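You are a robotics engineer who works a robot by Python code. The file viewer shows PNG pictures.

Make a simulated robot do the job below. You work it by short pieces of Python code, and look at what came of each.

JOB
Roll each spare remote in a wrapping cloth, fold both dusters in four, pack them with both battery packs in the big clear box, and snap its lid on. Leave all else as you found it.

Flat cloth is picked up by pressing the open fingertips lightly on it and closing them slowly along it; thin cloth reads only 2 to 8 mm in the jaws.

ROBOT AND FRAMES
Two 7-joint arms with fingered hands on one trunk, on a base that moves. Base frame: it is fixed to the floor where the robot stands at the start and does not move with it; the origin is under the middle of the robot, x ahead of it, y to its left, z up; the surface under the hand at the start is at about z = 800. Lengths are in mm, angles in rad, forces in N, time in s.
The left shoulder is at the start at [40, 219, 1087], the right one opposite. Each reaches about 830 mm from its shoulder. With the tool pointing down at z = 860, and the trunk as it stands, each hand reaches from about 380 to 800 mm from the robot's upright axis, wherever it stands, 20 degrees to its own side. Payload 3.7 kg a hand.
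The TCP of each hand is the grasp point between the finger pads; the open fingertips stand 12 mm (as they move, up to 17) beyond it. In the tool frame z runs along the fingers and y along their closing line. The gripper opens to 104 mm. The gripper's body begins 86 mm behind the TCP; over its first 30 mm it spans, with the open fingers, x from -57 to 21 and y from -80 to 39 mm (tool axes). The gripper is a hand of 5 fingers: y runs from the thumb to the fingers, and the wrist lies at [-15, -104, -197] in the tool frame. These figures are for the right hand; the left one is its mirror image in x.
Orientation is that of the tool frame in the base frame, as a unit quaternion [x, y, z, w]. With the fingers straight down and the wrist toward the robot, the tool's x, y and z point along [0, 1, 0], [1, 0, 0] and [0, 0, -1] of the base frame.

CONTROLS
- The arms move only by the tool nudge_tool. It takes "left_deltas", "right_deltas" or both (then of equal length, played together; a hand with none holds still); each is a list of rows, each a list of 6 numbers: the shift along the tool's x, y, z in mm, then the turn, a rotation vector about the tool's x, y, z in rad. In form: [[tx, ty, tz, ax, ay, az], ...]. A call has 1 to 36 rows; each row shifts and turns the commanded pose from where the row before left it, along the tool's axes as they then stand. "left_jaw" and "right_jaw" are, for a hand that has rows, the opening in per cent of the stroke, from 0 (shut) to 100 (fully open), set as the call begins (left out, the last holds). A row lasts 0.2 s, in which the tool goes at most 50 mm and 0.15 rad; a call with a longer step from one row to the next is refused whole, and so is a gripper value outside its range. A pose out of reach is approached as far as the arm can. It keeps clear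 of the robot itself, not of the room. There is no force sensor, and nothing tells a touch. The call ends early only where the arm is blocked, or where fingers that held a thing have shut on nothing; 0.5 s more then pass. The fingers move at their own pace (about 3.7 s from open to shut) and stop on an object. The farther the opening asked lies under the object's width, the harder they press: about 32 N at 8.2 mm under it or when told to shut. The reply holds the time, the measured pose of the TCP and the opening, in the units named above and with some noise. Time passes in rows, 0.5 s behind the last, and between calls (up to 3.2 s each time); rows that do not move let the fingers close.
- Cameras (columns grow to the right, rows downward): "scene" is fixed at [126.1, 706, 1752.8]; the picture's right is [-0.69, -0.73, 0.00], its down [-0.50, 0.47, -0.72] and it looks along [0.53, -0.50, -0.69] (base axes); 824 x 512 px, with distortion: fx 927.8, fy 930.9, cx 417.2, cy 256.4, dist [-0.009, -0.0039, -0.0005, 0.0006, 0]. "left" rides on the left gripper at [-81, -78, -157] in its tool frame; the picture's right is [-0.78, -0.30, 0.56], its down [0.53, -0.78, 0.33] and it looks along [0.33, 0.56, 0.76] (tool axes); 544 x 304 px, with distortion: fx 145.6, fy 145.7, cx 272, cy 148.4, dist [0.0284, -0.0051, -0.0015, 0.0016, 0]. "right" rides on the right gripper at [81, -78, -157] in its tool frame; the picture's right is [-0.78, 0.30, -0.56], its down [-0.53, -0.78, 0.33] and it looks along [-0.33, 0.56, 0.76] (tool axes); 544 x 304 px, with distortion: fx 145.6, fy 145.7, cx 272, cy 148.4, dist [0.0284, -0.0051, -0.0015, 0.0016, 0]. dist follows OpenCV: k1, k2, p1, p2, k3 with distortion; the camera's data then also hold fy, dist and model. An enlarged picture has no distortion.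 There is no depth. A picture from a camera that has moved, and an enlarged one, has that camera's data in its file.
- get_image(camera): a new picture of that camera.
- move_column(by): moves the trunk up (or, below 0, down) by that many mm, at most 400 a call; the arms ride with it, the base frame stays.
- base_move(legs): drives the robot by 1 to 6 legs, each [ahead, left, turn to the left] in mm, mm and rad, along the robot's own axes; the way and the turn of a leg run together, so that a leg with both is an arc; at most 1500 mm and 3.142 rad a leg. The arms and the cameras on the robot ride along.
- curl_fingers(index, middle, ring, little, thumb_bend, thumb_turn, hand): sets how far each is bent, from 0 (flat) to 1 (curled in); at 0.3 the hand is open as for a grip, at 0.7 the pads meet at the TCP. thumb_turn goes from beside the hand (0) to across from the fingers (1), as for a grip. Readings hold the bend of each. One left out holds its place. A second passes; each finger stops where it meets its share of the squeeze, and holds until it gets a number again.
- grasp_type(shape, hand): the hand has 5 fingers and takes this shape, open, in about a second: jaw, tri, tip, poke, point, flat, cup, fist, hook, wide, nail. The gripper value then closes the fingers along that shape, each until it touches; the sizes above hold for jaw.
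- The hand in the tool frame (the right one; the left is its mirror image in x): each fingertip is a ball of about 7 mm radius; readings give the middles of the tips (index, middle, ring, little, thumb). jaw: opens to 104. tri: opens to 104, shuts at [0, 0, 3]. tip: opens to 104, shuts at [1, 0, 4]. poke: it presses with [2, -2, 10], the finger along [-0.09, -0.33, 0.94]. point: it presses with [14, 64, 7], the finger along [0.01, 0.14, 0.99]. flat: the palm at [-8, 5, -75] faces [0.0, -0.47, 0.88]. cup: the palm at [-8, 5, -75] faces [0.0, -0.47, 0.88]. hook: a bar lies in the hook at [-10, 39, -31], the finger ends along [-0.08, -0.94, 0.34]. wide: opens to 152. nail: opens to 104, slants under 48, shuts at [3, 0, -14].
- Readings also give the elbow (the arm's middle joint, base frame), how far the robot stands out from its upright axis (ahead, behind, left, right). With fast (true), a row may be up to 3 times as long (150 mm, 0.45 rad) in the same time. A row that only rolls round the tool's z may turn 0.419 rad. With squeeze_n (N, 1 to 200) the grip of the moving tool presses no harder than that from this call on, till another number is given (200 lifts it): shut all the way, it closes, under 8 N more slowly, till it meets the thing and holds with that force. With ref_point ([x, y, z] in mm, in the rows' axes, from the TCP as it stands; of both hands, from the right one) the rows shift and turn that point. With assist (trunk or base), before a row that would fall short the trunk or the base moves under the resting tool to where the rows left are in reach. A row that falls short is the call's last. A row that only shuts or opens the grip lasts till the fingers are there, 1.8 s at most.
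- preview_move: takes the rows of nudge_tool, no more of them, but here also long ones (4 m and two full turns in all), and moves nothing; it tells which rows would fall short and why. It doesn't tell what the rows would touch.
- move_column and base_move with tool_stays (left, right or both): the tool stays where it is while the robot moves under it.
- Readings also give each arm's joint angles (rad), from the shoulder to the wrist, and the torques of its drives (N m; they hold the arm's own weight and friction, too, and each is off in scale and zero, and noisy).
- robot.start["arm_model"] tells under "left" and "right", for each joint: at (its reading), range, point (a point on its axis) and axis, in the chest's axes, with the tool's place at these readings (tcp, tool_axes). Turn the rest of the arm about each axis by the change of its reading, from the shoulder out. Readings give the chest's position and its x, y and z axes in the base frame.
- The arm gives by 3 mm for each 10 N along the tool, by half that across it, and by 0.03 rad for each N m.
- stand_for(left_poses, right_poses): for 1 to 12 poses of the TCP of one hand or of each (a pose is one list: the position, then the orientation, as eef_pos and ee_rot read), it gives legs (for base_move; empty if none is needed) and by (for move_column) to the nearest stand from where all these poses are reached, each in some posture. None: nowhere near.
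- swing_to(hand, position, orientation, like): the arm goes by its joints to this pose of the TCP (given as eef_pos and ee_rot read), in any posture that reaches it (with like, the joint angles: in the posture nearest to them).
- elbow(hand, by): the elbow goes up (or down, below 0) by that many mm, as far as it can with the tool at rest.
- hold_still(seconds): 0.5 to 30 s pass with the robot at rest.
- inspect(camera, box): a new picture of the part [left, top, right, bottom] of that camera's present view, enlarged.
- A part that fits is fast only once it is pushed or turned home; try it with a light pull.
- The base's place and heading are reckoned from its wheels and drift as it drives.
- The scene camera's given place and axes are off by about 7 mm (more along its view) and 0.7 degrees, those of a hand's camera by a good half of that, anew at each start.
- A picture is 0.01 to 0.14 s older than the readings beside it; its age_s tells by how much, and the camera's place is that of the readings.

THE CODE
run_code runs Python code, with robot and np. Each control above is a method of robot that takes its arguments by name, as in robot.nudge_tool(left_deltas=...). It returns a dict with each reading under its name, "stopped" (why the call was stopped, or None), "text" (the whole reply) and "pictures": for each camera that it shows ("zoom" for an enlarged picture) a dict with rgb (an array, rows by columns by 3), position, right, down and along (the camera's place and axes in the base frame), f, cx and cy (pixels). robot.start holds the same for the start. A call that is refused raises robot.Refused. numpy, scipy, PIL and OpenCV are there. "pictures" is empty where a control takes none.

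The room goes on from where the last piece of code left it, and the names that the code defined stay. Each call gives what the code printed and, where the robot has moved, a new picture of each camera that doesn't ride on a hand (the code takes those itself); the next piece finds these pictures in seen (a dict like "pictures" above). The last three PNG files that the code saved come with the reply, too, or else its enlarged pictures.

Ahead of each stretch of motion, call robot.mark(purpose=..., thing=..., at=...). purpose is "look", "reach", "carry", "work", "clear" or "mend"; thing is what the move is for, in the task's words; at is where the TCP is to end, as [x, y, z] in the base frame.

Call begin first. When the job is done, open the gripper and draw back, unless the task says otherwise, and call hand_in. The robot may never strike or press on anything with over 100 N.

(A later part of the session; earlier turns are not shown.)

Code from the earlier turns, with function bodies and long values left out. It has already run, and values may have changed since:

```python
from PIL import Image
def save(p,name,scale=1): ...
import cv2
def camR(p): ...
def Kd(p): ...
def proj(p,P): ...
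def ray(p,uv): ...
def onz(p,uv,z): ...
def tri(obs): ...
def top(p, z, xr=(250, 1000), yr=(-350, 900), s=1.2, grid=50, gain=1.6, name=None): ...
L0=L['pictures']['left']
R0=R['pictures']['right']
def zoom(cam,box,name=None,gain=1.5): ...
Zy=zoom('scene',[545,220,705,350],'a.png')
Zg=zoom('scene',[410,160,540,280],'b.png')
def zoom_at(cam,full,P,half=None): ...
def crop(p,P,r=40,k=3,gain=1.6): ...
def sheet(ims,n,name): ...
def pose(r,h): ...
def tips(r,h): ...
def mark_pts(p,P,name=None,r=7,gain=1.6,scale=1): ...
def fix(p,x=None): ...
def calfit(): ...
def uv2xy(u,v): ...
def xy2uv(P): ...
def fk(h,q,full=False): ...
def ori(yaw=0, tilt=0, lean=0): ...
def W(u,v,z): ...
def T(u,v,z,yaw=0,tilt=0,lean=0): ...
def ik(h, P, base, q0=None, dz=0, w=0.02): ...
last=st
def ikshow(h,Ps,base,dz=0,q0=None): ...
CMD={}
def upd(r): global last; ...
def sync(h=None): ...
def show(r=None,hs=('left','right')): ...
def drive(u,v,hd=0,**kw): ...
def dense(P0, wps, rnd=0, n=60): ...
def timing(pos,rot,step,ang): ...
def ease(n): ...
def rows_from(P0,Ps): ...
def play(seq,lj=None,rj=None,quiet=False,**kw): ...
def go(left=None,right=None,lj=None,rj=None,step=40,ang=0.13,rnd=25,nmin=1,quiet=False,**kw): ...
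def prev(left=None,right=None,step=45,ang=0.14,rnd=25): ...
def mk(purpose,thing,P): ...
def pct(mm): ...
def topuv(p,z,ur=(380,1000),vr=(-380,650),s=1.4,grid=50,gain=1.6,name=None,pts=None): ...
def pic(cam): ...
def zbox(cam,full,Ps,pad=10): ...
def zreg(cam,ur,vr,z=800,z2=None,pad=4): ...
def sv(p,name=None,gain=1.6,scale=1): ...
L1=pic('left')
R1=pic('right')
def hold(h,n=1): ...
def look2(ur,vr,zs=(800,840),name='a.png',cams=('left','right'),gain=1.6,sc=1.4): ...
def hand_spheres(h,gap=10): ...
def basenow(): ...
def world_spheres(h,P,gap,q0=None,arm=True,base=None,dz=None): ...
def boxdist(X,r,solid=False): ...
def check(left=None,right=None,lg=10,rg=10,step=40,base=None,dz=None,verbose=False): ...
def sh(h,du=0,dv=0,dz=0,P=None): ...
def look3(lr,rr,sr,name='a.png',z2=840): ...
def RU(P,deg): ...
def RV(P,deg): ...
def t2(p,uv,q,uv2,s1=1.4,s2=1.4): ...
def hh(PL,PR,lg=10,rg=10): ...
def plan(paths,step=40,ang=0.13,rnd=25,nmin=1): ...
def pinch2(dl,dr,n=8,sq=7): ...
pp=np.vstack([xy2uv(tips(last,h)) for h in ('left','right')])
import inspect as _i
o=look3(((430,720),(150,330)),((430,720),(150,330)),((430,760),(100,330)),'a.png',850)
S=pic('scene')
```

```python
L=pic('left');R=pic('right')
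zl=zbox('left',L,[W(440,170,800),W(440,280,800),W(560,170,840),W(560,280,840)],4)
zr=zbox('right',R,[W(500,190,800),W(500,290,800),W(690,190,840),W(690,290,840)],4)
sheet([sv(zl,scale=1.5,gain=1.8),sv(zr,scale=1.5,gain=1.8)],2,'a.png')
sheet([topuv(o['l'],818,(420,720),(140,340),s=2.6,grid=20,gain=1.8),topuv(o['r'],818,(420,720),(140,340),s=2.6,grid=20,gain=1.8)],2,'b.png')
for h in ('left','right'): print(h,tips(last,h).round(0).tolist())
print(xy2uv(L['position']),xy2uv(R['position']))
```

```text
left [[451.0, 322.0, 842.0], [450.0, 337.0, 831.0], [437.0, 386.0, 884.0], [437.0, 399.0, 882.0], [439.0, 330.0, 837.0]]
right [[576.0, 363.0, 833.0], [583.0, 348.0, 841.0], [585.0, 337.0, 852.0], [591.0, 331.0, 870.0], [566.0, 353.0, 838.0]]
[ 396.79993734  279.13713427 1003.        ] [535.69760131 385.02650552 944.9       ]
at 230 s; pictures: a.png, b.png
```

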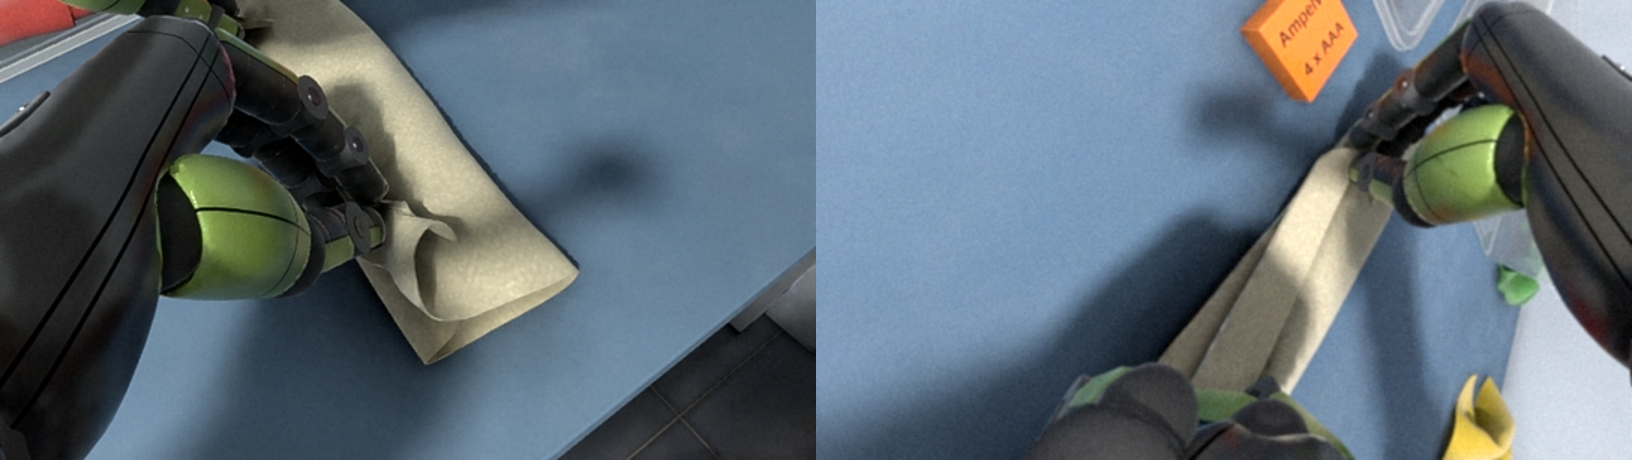

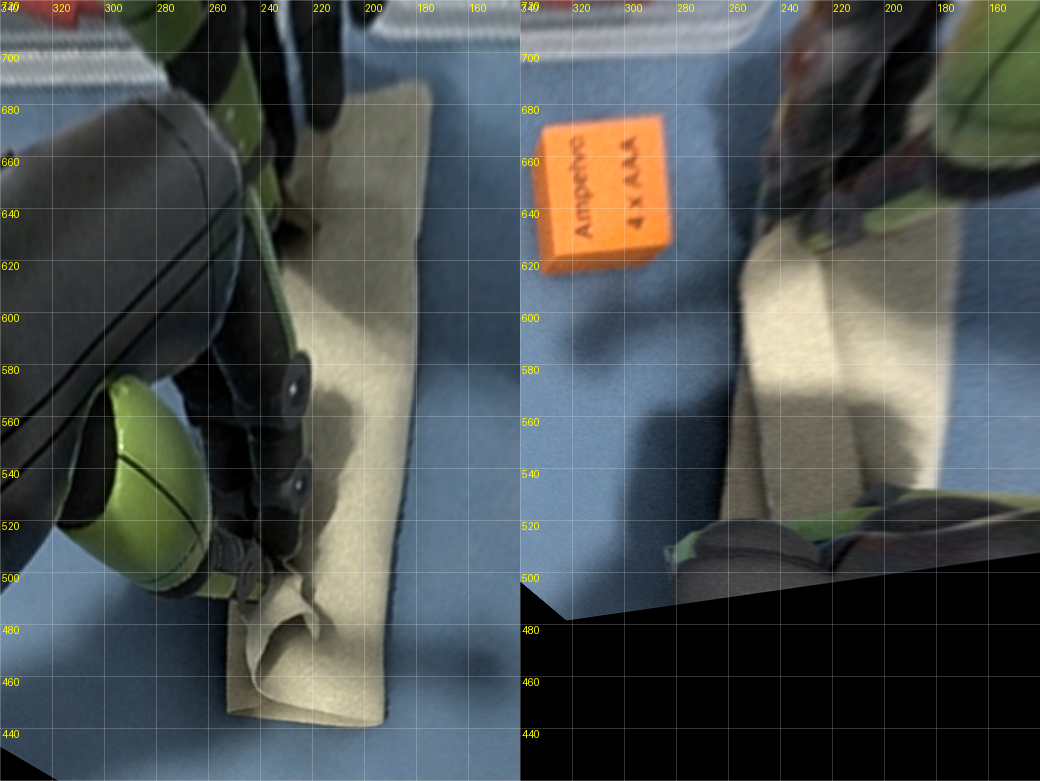

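```python
for ln in (-25,-15,-10):
    PL=RU(T(494,290,830,-16),ln); PR=RU(T(628,286,836,12),ln)
    print(ln); check(left=[PL],right=[PR]); prev([PL],[PR])
print([xy2uv(t).round(0).tolist() for t in tips(last,'right')])
print([xy2uv(t).round(0).tolist() for t in tips(last,'left')])
```

```text
-25
min: hands 31 box 57 wallR 368 wallB 292 table 50 ikL -0 ikR -15 rows [1, 0, 0, 0, 1, 0, 1] of 2
1 rows: right hand would fall short: row 1 (row 1: joint 2 at its end (1 is at the shoulder); short by 30.0 mm and 0.07 rad; no clear posture reaches the last pose from here; it does with the base 71.0 mm ahead and 71.0 to the left; it does with the tool turned by [0.244, 0.087, -0.017] rad about the base axes; with assist the robot looks for a place from which the rows are in reach)
left fingertips at the last pose, as now bent (base frame): [[444.0, 361.0, 832.0], [443.0, 377.0, 822.0], [431.0, 421.0, 879.0], [431.0, 434.0, 878.0], [433.0, 369.0, 827.0]]
right fingertips at the last pose, as now bent (base frame): [[568.0, 395.0, 829.0], [574.0, 381.0, 836.0], [577.0, 368.0, 847.0], [583.0, 361.0,
-15
min: hands 31 box 50 wallR 356 wallB 292 table 54 ikL -0 ikR -4 rows [1, 0, 3, 0, 3, 0, 0] of 4
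2 rows: every row is in reach
left fingertips at the last pose, as now bent (base frame): [[444.0, 361.0, 830.0], [443.0, 378.0, 823.0], [432.0, 412.0, 887.0], [432.0, 425.0, 888.0], [432.0, 370.0, 827.0]]
right fingertips at the last pose, as now bent (base frame): [[568.0, 396.0, 830.0], [574.0, 381.0, 835.0], [577.0, 366.0, 843.0], [584.0, 357.0, 858.0], [557.0, 386.0, 834.0]]
-10
min: hands 32 box 50 wallR 335 wallB 292 table 55 ikL -0 ikR -2 rows [1, 0, 3, 0, 3, 1, 0] of 4
4 rows: every row is in reach
left fingertips at the last pose, as now bent (base frame): [[444.0, 361.0, 829.0], [442.0, 379.0, 824.0], [433.0, 407.0, 891.0], [433.0, 420.0, 893.0], [432.0, 370.0, 827.0]]
right fingertips at the last pose, as now bent (base frame): [[568.0, 397.0, 831.0], [574.0, 381.0, 834.0], [577.0, 366.0, 840.0], [584.0, 355.0, 855.0], [557.0, 386.0, 833.0]]
[[631.0, 257.0, 833.0], [634.0, 242.0, 841.0], [634.0, 230.0, 852.0], [640.0, 223.0, 870.0], [619.0, 249.0, 838.0]]
[[501.0, 239.0, 842.0], [502.0, 254.0, 831.0], [497.0, 304.0, 884.0], [500.0, 317.0, 882.0], [489.0, 249.0, 837.0]]
at 230 s; pictures: scene
```

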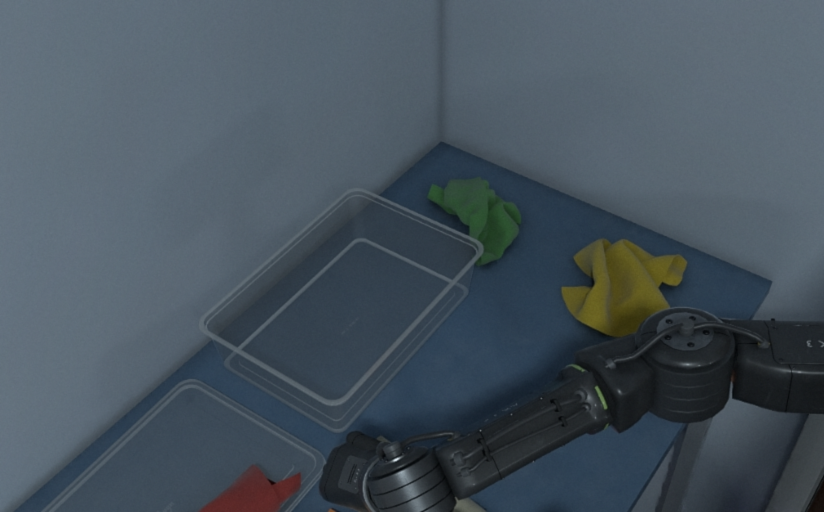

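```python
PL=RU(T(494,290,832,-16),-25); PR=RU(T(628,286,838,12),-10)
check(left=[PL],right=[PR])
mk('work','beige wrapping cloth',PL)
go(left=[PL],right=[PR],step=15,ang=.08)
o=look3(((430,720),(170,340)),((430,720),(170,340)),((430,760),(100,330)),'a.png',850)
sheet([topuv(o['l'],818,(420,720),(160,360),s=2.6,grid=20,gain=1.8),topuv(o['r'],818,(420,720),(160,360),s=2.6,grid=20,gain=1.8)],2,'b.png')
```

```text
min: hands 32 box 50 wallR 335 wallB 292 table 52 ikL -0 ikR -2 rows [0, 0, 3, 0, 3, 1, 0] of 4
t 232.1 stopped None
  left [493.8 289.2 832.2] err [-0.2 -0.8  0.2] [0.1 0.  0.2] gap 0.0 elb [ 229.  645. 1051.] q [1.29, 1.22, -1.6, 2.22, 0.88, -0.6, 1.14]
  right [626.3 286.2 838.1] err [-1.7  0.2  0.1] [ 0.3  0.2 -0.3] gap 0.0 elb [ 409.   12. 1042.] q [1.42, -0.25, -1.5, 0.98, 0.78, -1.39, 1.01]
at 232 s; pictures: scene, a.png, b.png
```

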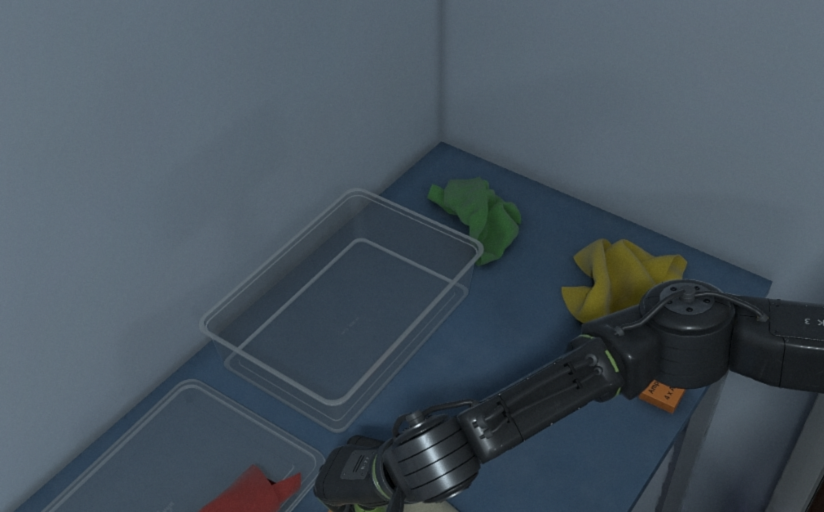

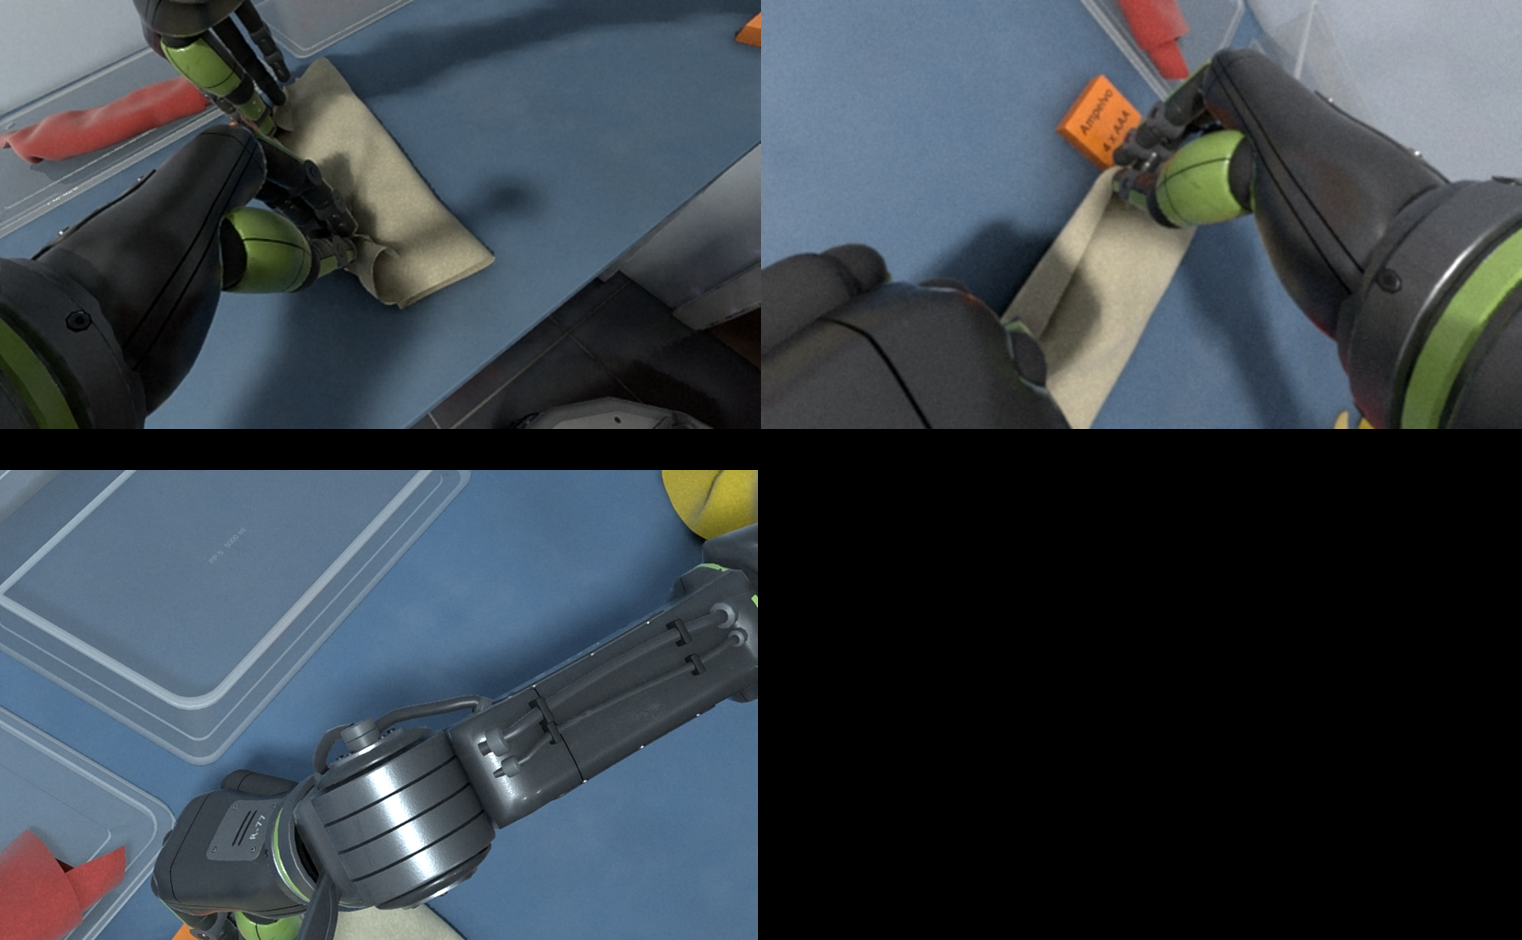

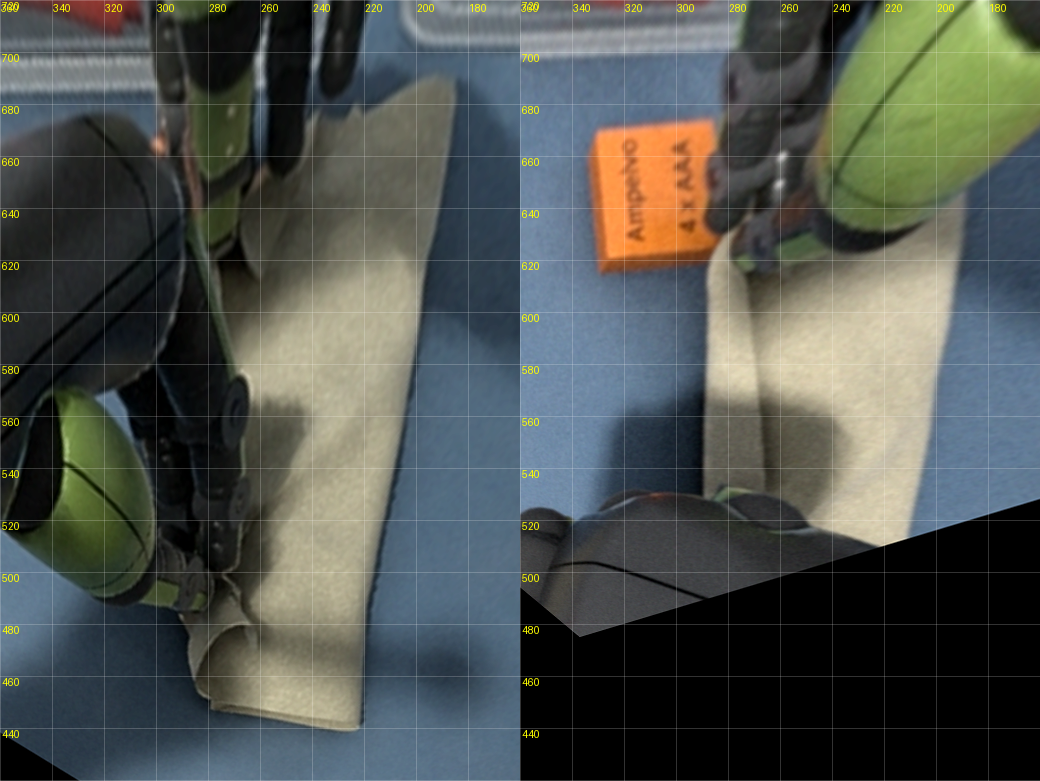

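```python
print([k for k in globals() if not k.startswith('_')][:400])
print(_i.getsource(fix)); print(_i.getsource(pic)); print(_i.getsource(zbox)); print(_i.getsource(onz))
sv(Zy,'a.png',scale=1.5); sv(Zg,'b.png',scale=1.5)
sheet([sv(R0,scale=1.5),sv(L0,scale=1.5),sv(R1,scale=1.5),sv(L1,scale=1.5)],2,'c.png')
```

```text
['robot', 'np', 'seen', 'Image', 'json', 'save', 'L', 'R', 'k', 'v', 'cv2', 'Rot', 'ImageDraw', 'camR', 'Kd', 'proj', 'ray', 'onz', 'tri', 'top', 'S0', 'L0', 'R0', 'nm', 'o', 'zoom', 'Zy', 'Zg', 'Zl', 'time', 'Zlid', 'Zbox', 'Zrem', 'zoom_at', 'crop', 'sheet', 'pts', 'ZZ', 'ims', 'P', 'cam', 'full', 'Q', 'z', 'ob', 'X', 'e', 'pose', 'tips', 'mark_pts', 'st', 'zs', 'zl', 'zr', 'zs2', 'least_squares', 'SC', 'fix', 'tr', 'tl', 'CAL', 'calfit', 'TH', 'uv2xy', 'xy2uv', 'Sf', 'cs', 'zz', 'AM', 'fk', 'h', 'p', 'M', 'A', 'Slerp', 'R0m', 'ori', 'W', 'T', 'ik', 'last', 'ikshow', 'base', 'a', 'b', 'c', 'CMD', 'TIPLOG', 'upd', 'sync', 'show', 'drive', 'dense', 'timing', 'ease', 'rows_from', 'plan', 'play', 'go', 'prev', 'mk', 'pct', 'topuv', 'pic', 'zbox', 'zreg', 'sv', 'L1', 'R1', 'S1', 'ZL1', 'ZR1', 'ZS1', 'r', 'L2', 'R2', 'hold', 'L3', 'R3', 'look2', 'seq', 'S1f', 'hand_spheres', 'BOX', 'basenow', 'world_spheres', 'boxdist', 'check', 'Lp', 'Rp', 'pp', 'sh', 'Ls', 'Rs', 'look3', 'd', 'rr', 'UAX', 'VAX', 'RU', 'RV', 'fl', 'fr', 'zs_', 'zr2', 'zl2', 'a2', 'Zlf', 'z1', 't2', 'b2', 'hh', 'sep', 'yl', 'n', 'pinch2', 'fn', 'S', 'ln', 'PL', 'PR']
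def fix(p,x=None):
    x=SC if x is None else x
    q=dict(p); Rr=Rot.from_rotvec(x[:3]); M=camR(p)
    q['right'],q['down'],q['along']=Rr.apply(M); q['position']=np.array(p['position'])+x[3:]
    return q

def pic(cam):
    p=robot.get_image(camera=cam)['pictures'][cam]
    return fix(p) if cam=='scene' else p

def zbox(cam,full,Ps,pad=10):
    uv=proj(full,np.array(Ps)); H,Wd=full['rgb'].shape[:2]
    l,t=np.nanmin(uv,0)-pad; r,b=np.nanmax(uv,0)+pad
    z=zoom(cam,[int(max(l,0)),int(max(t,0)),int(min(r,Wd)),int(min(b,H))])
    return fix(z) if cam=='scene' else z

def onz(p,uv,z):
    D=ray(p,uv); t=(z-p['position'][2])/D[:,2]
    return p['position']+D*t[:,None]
at 232 s; pictures: a.png, b.png, c.png
```

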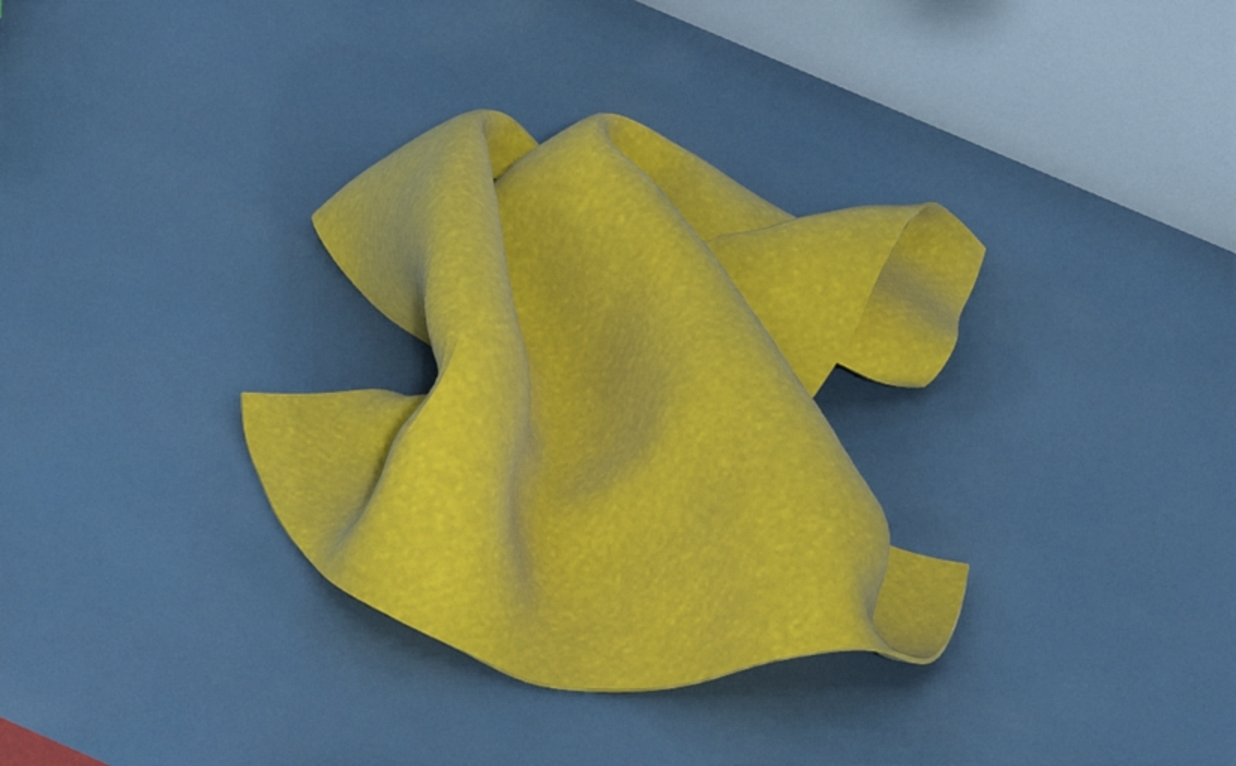

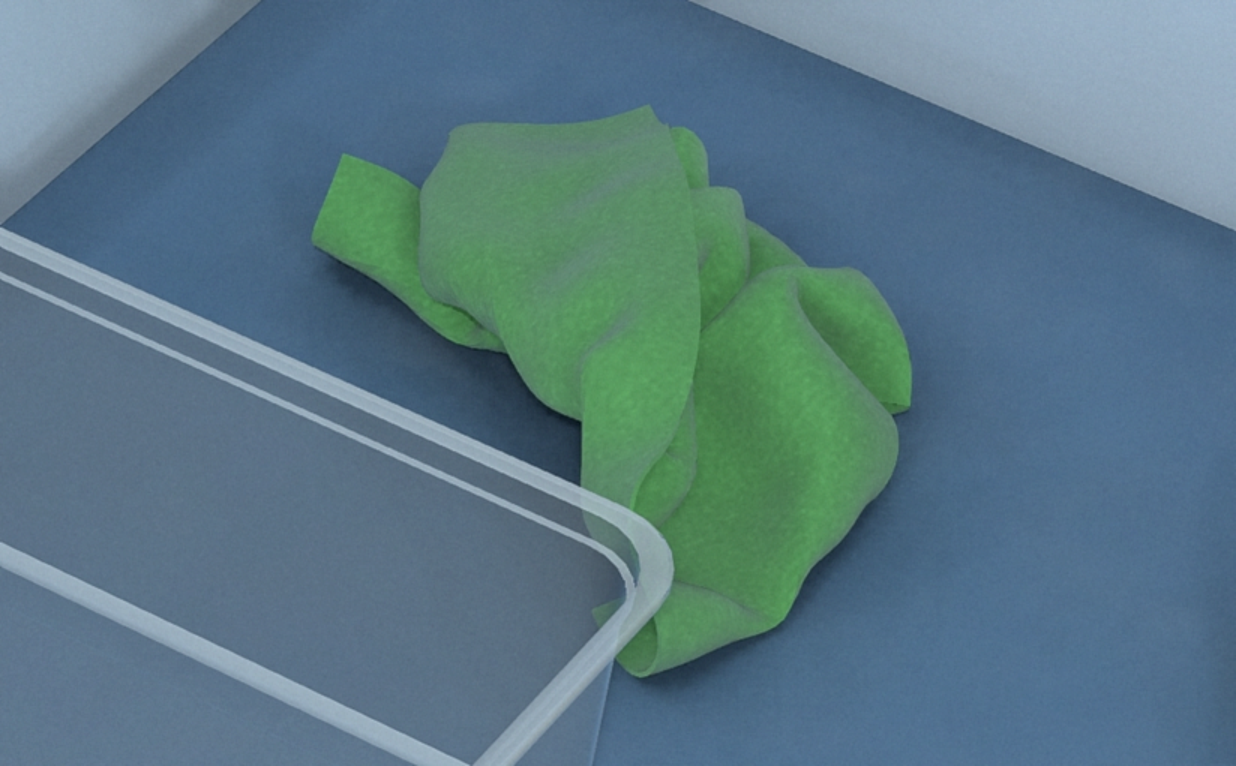

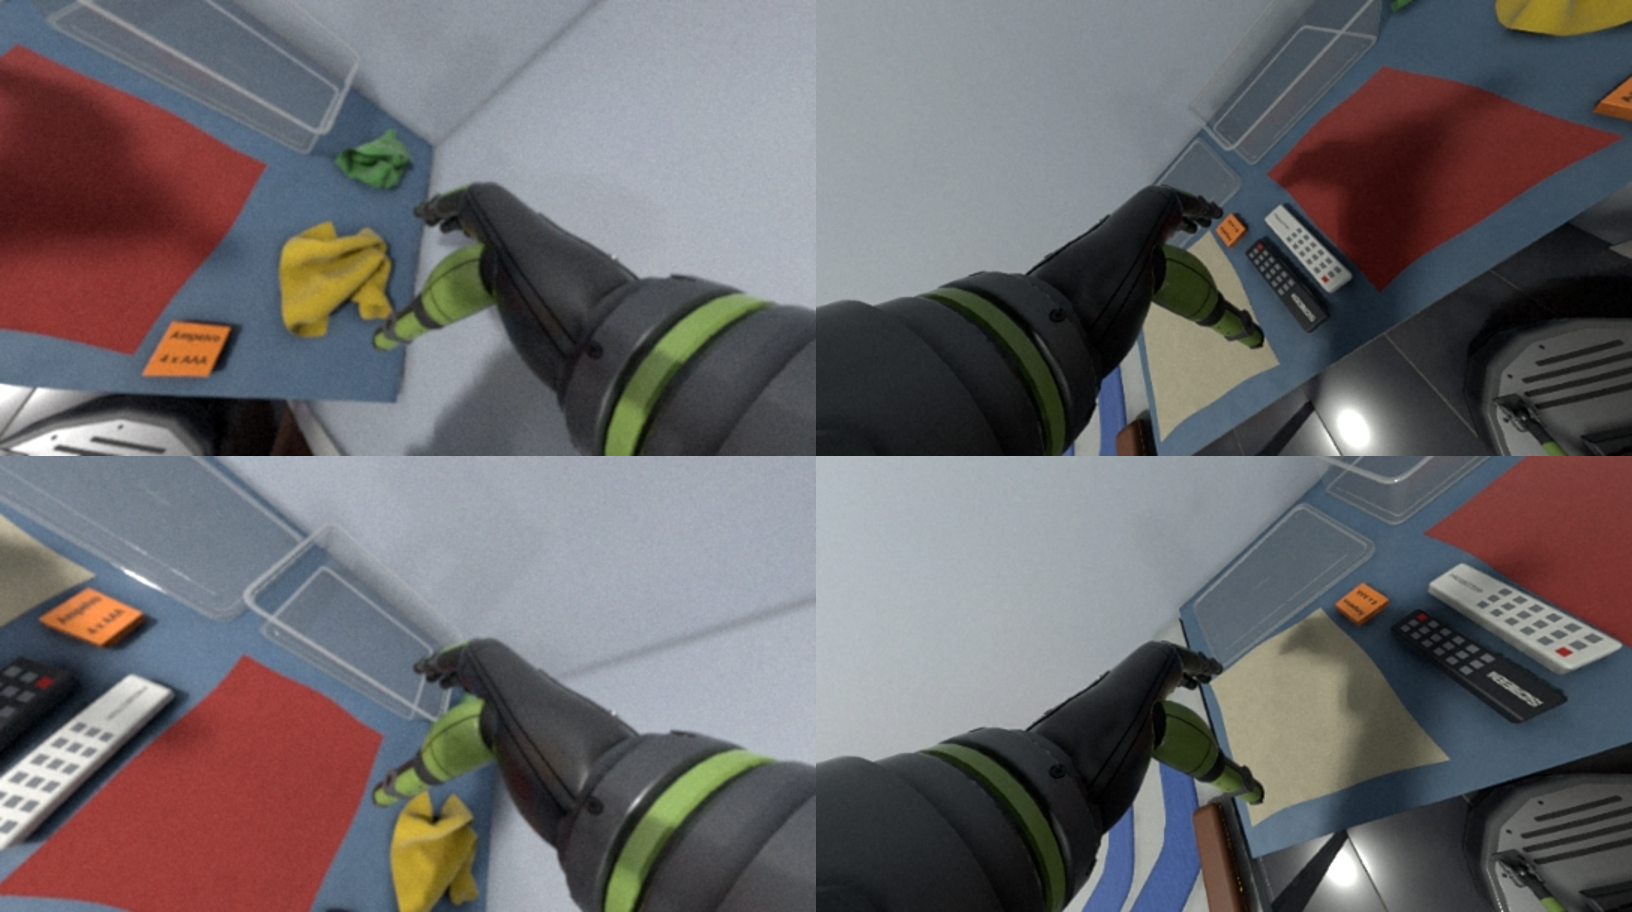

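```python
mk('clear','beige wrapping cloth',sh('left',0,6,60))
seq={'left':[sh('left',0,1.5*k,0.6*k) for k in range(1,6)],'right':[sh('right',0,0.5*k,1.0*k) for k in range(1,6)]}
play(seq,lj=pct(28),rj=pct(28),quiet=True)
Lw=[sh('left',0,6,45),T(530,290,905,-55),T(560,262,905,-98)]
Rw=[sh('right',0,0,45),T(610,150,940,15),T(570,-130,940,10)]
check(left=Lw,right=Rw,lg=60,rg=60)
mk('reach','black remote rolled in beige cloth',Lw[-1])
go(left=Lw,right=Rw)
o=look3(((430,720),(170,340)),((430,700),(-360,-110)),((430,700),(-360,-110)),'a.png',850)
topuv(o['l'],815,(420,720),(160,360),s=2.6,grid=20,gain=1.8,name='b.png')
```

```text
min: hands 30 box 51 wallR -47 wallB 281 table 72 ikL -0 ikR -0 rows [2, 0, 15, 0, 0, 1, 2] of 16
STOPPED stopped in row 15 (right hand): the arm was blocked; the commanded pose is now the measured one
time_s: 236.8
left_eef_pos: [497.9, 359.3, 906.5]
left_ee_rot: [0.995, 0.103, 0.0, -0.001]
left_finger_gap: 26.3
left_shape: tri
left_bend: [0.59, 0.59, 0.95, 0.96, 0.6, 1.0]
left_fingertips: [[-8.1, 21.0, 4.0], [9.0, 20.5, 4.8], [25.5, -7.7, -54.8], [36.0, -8.9, -62.3], [0.0, -22.3, 3.2]]
left_joint angles: [1.548, 0.792, -1.484, 1.597, 2.009, -1.175, -0.82]
left_joint torques: [13.44, -0.21, 7.89, -0.05, 0.68, 0.29, -0.03]
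left_elbow: [241.0, 616.9, 1085.0]
right_eef_pos: [581.1, 40.3, 940.4]
right_ee_rot: [0.562, 0.827, -0.002, -0.004]
right_finger_gap: 28.9
right_shape: jaw
right_bend: [0.
t 236.8 stopped stopped in row 15 (right hand): the arm was blocked; the commanded pose is now the measured one
  left [552.7 267.4 906.5] err [-7.3  5.4  1.5] [ 0.1  0.  -9.8] gap 26.3 elb [ 344.  566. 1085.] q [1.55, 0.79, -1.48, 1.6, 2.01, -1.18, -0.82]
  right [579.3 -61.2 940.4] err [ 9.3 68.8  0.4] [ 0.5  0.2 -1.6] gap 28.9 elb [ 314. -330. 1068.] q [1.43, 0.94, -1.23, 1.96, 1.13, -1.36, 0.81]
at 237 s; pictures: scene, a.png, b.png
```

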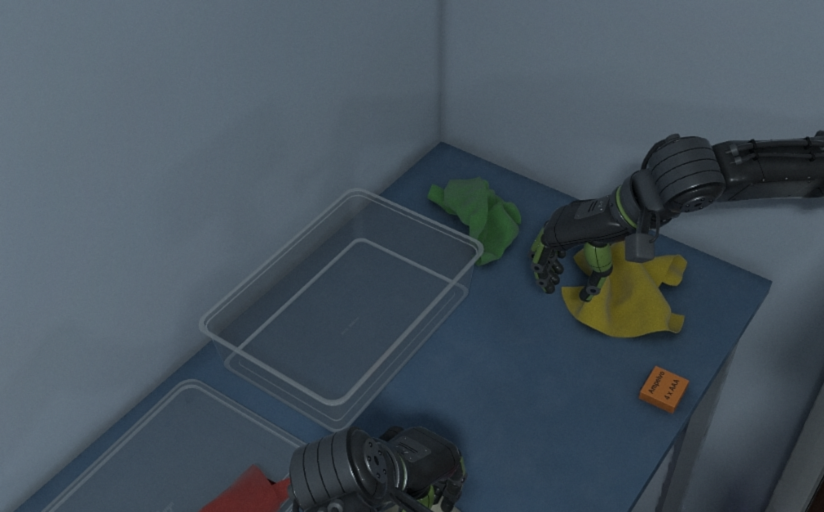

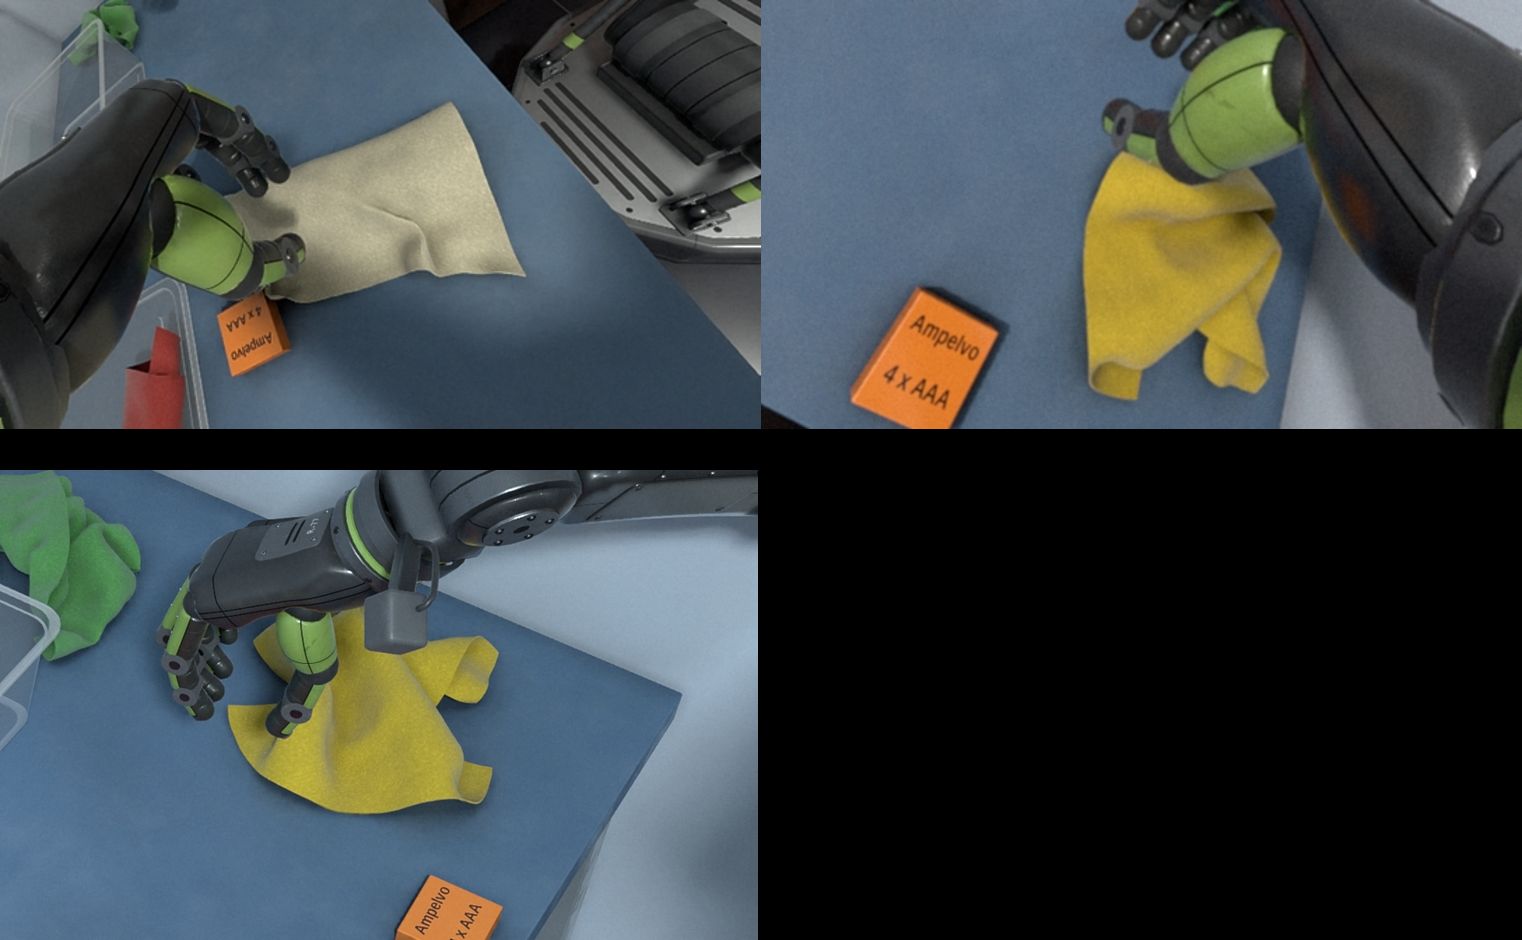

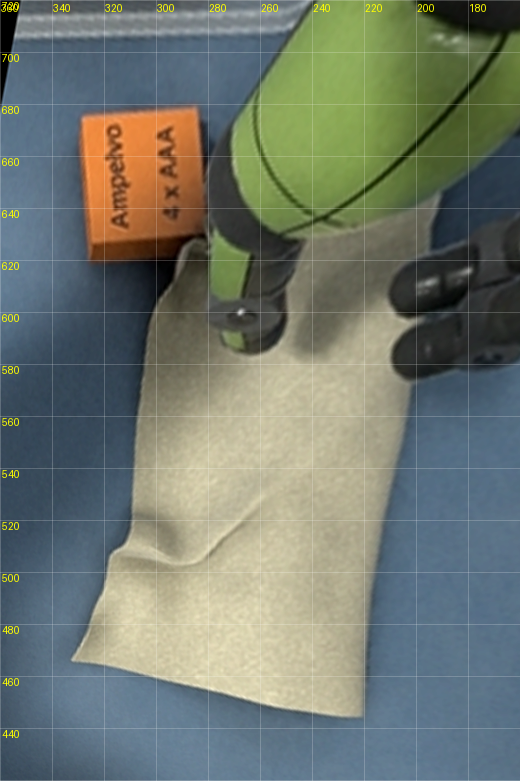

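```python
def sgo(left=None,right=None,lg=10,rg=10,lim=(8,8,15,15,-99,-8,-8),**kw):
    res=check(left=left,right=right,lg=lg,rg=rg).min(0)
    if (res<np.array(lim)).any(): raise RuntimeError('clearance too small: %s'%res.round(0))
    return go(left=left,right=right,**kw)
mk('mend','right elbow away from the wall',CMD['right'])
r=upd(robot.elbow(hand='right',by=-140)); show(); print(r['text'][:200])
sv(pic('scene'),'a.png')
```

```text
t 238.4 stopped None
  left [552.9 267.6 905.3] err [ 0.1  0.2 -1.2] [ 0.  -0.1  0. ] gap 26.3 elb [ 344.  567. 1085.] q [1.54, 0.79, -1.48, 1.6, 2.01, -1.17, -0.82]
  right [580.  -61.8 939.4] err [ 0.7 -0.5 -1. ] [-0.1  0.3 -0.2] gap 28.9 elb [ 334. -250.  934.] q [0.89, 0.58, -0.44, 1.96, 0.78, -1.82, 0.48]
time_s: 238.4
left_eef_pos: [498.0, 359.5, 905.3]
left_ee_rot: [0.995, 0.103, -0.001, -0.001]
left_finger_gap: 26.3
left_shape: tri
left_bend: [0.59, 0.59, 0.95, 0.96, 0.6, 1.0]
left_fingertips: [[-8.
at 238 s; pictures: scene, a.png
```

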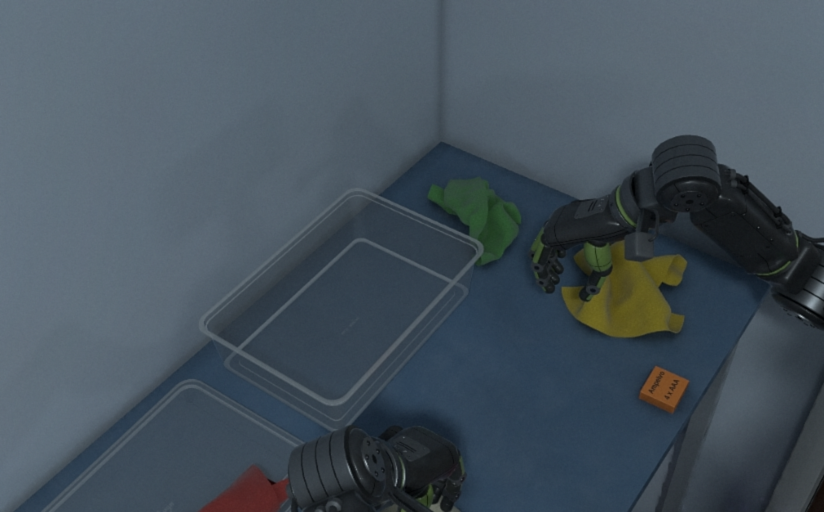

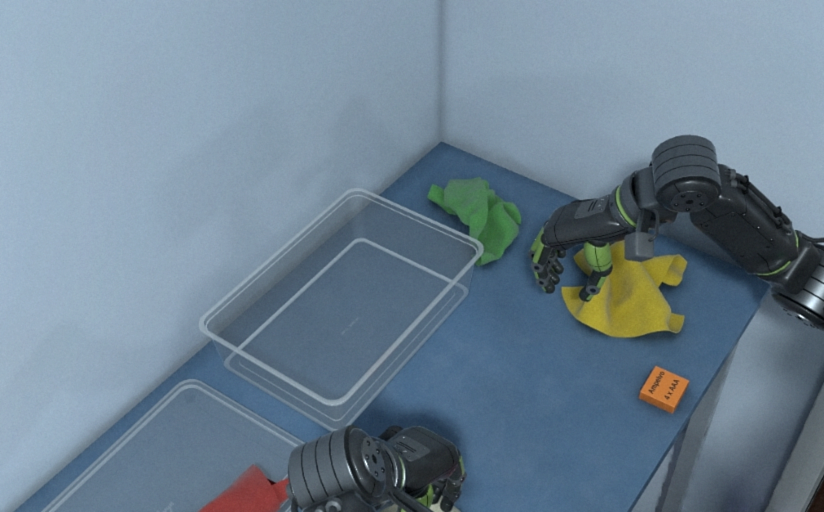

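```python
zl=zreg('left',(430,700),(180,340),800,825); R=pic('right')
def enh(I,lo=1,hi=99.5,mask=None):
    a=np.asarray(I).astype(float); g=cv2.GaussianBlur(a.mean(2),(0,0),1.5)
    m=(a[...,0]>a[...,2]*1.1)&(g>60) if mask is None else mask(a)
    l,h_=np.percentile(g[m],[lo,hi]); return Image.fromarray(np.clip((g-l)/(h_-l)*255,0,255).astype(np.uint8)).convert('RGB')
I=topuv(zl,817,(420,720),(160,360),s=2.6,grid=0,gain=1.6)
sheet([topuv(zl,817,(420,720),(160,360),s=2.6,grid=20,gain=1.6),enh(I,10)],2,'a.png')
sv(R,'b.png',scale=2)
sv(zl,'c.png',scale=2)
print(xy2uv(zl['position']))
```

```text
[ 470.01266919  342.48629287 1062.3       ]
at 238 s; pictures: a.png, b.png, c.png
```

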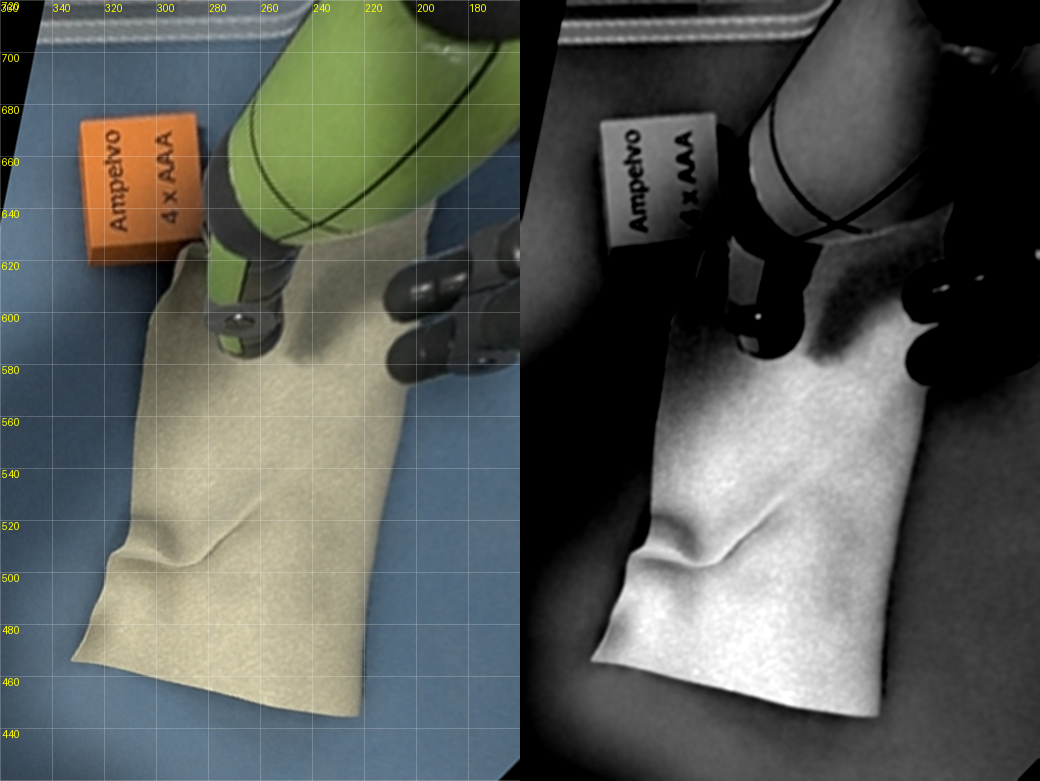

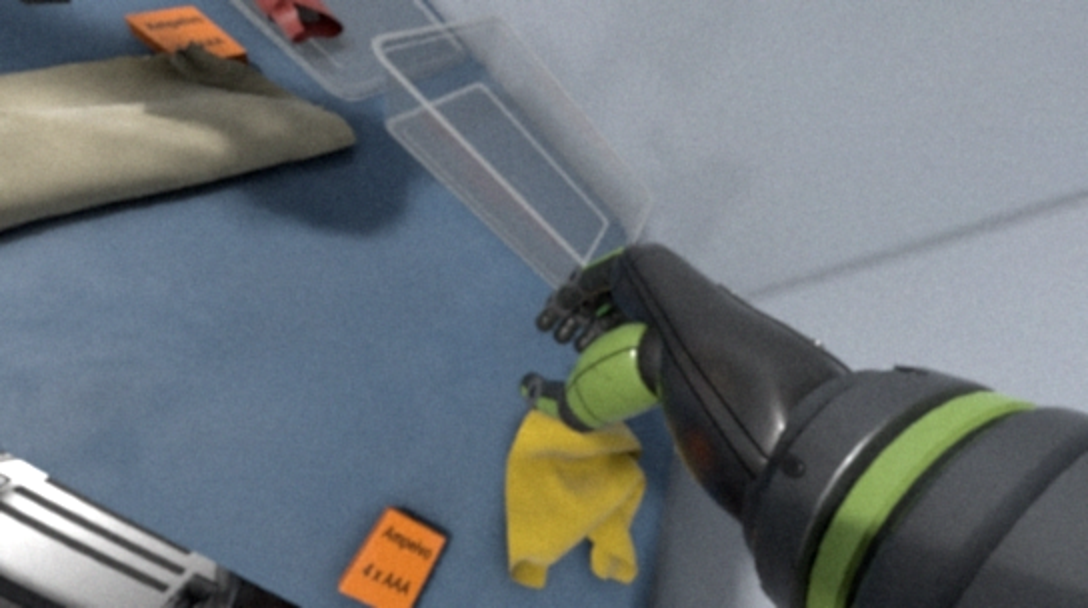

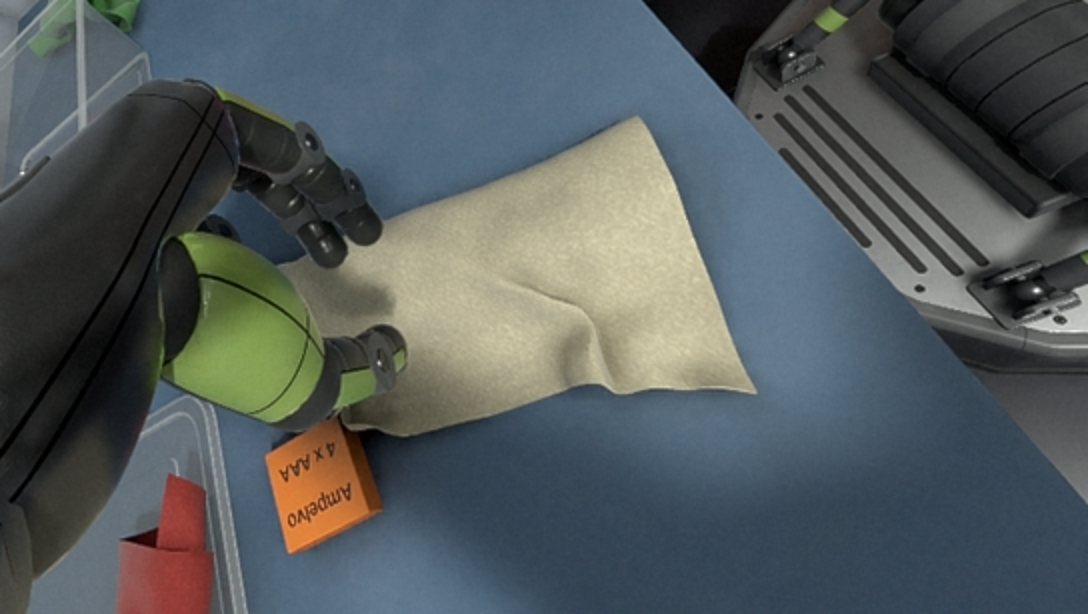

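```python
Pg=T(566,232,816.5,-98.5)
mk('reach','black remote rolled in beige cloth',Pg)
sgo(left=[T(565,234,862,-98.5),Pg],lj=pct(66),lg=66,step=16,nmin=8)
print([xy2uv(t).round(0).tolist() for t in tips(last,'left')])
zl=zreg('left',(430,700),(180,340),800,825); R=pic('right')
sheet([sv(zl,scale=1.5),sv(R,scale=1.5)],2,'a.png')
```

```text
min: hands 224 box 100 wallR 66 wallB 328 table 44 ikL -0 ikR -0 rows [1, 3, 0, 3, 3, 1, 0] of 4
t 240.4 stopped None
  left [565.4 232.1 815.9] err [-0.6  0.1 -0.6] [ 0.  -0.2 -0.2] gap 67.7 elb [ 372.  525. 1042.] q [1.39, 0.63, -1.52, 1.41, 2.0, -1.14, -1.09]
[[552.0, 193.0, 812.0], [569.0, 192.0, 812.0], [592.0, 236.0, 871.0], [603.0, 236.0, 878.0], [571.0, 273.0, 812.0]]
at 240 s; pictures: scene, a.png
```

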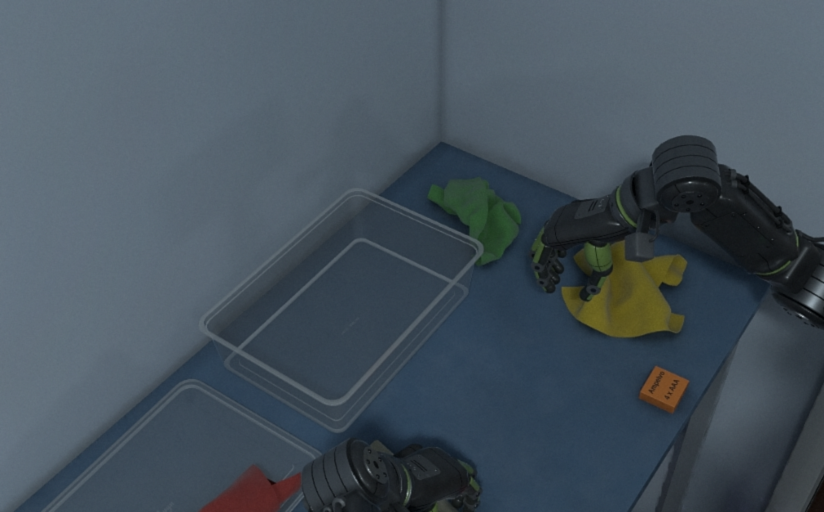

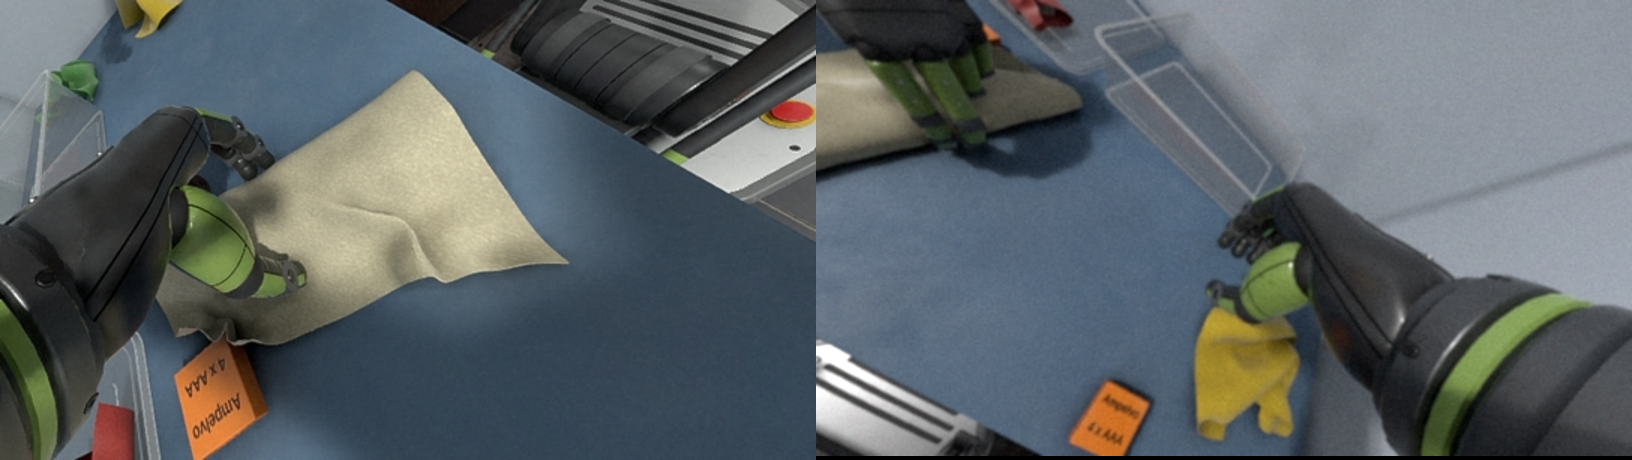

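```python
r=play(hold('left',6),lj=0,squeeze_n=12)
print([xy2uv(t).round(0).tolist() for t in tips(last,'left')],last['left_fingertips'])
zl=zreg('left',(430,700),(180,340),800,825); R=pic('right')
sheet([sv(zl,scale=1.5),sv(R,scale=1.5)],2,'a.png')
```

```text
t 243.7 stopped None
  left [565.5 231.4 816.8] err [-0.5 -0.6  0.3] [-0.1 -0.1 -0.2] gap 30.7 elb [ 373.  524. 1042.] q [1.39, 0.62, -1.52, 1.41, 2.0, -1.14, -1.09]
[[554.0, 216.0, 811.0], [572.0, 211.0, 813.0], [591.0, 232.0, 882.0], [603.0, 233.0, 887.0], [571.0, 265.0, 814.0]] [[-9.6, 17.1, 5.4], [8.9, 19.1, 3.6], [24.7, -4.2, -64.9], [36.9, -6.4, -70.2], [0.4, -33.7, 2.6]]
at 246 s; pictures: scene, a.png
```

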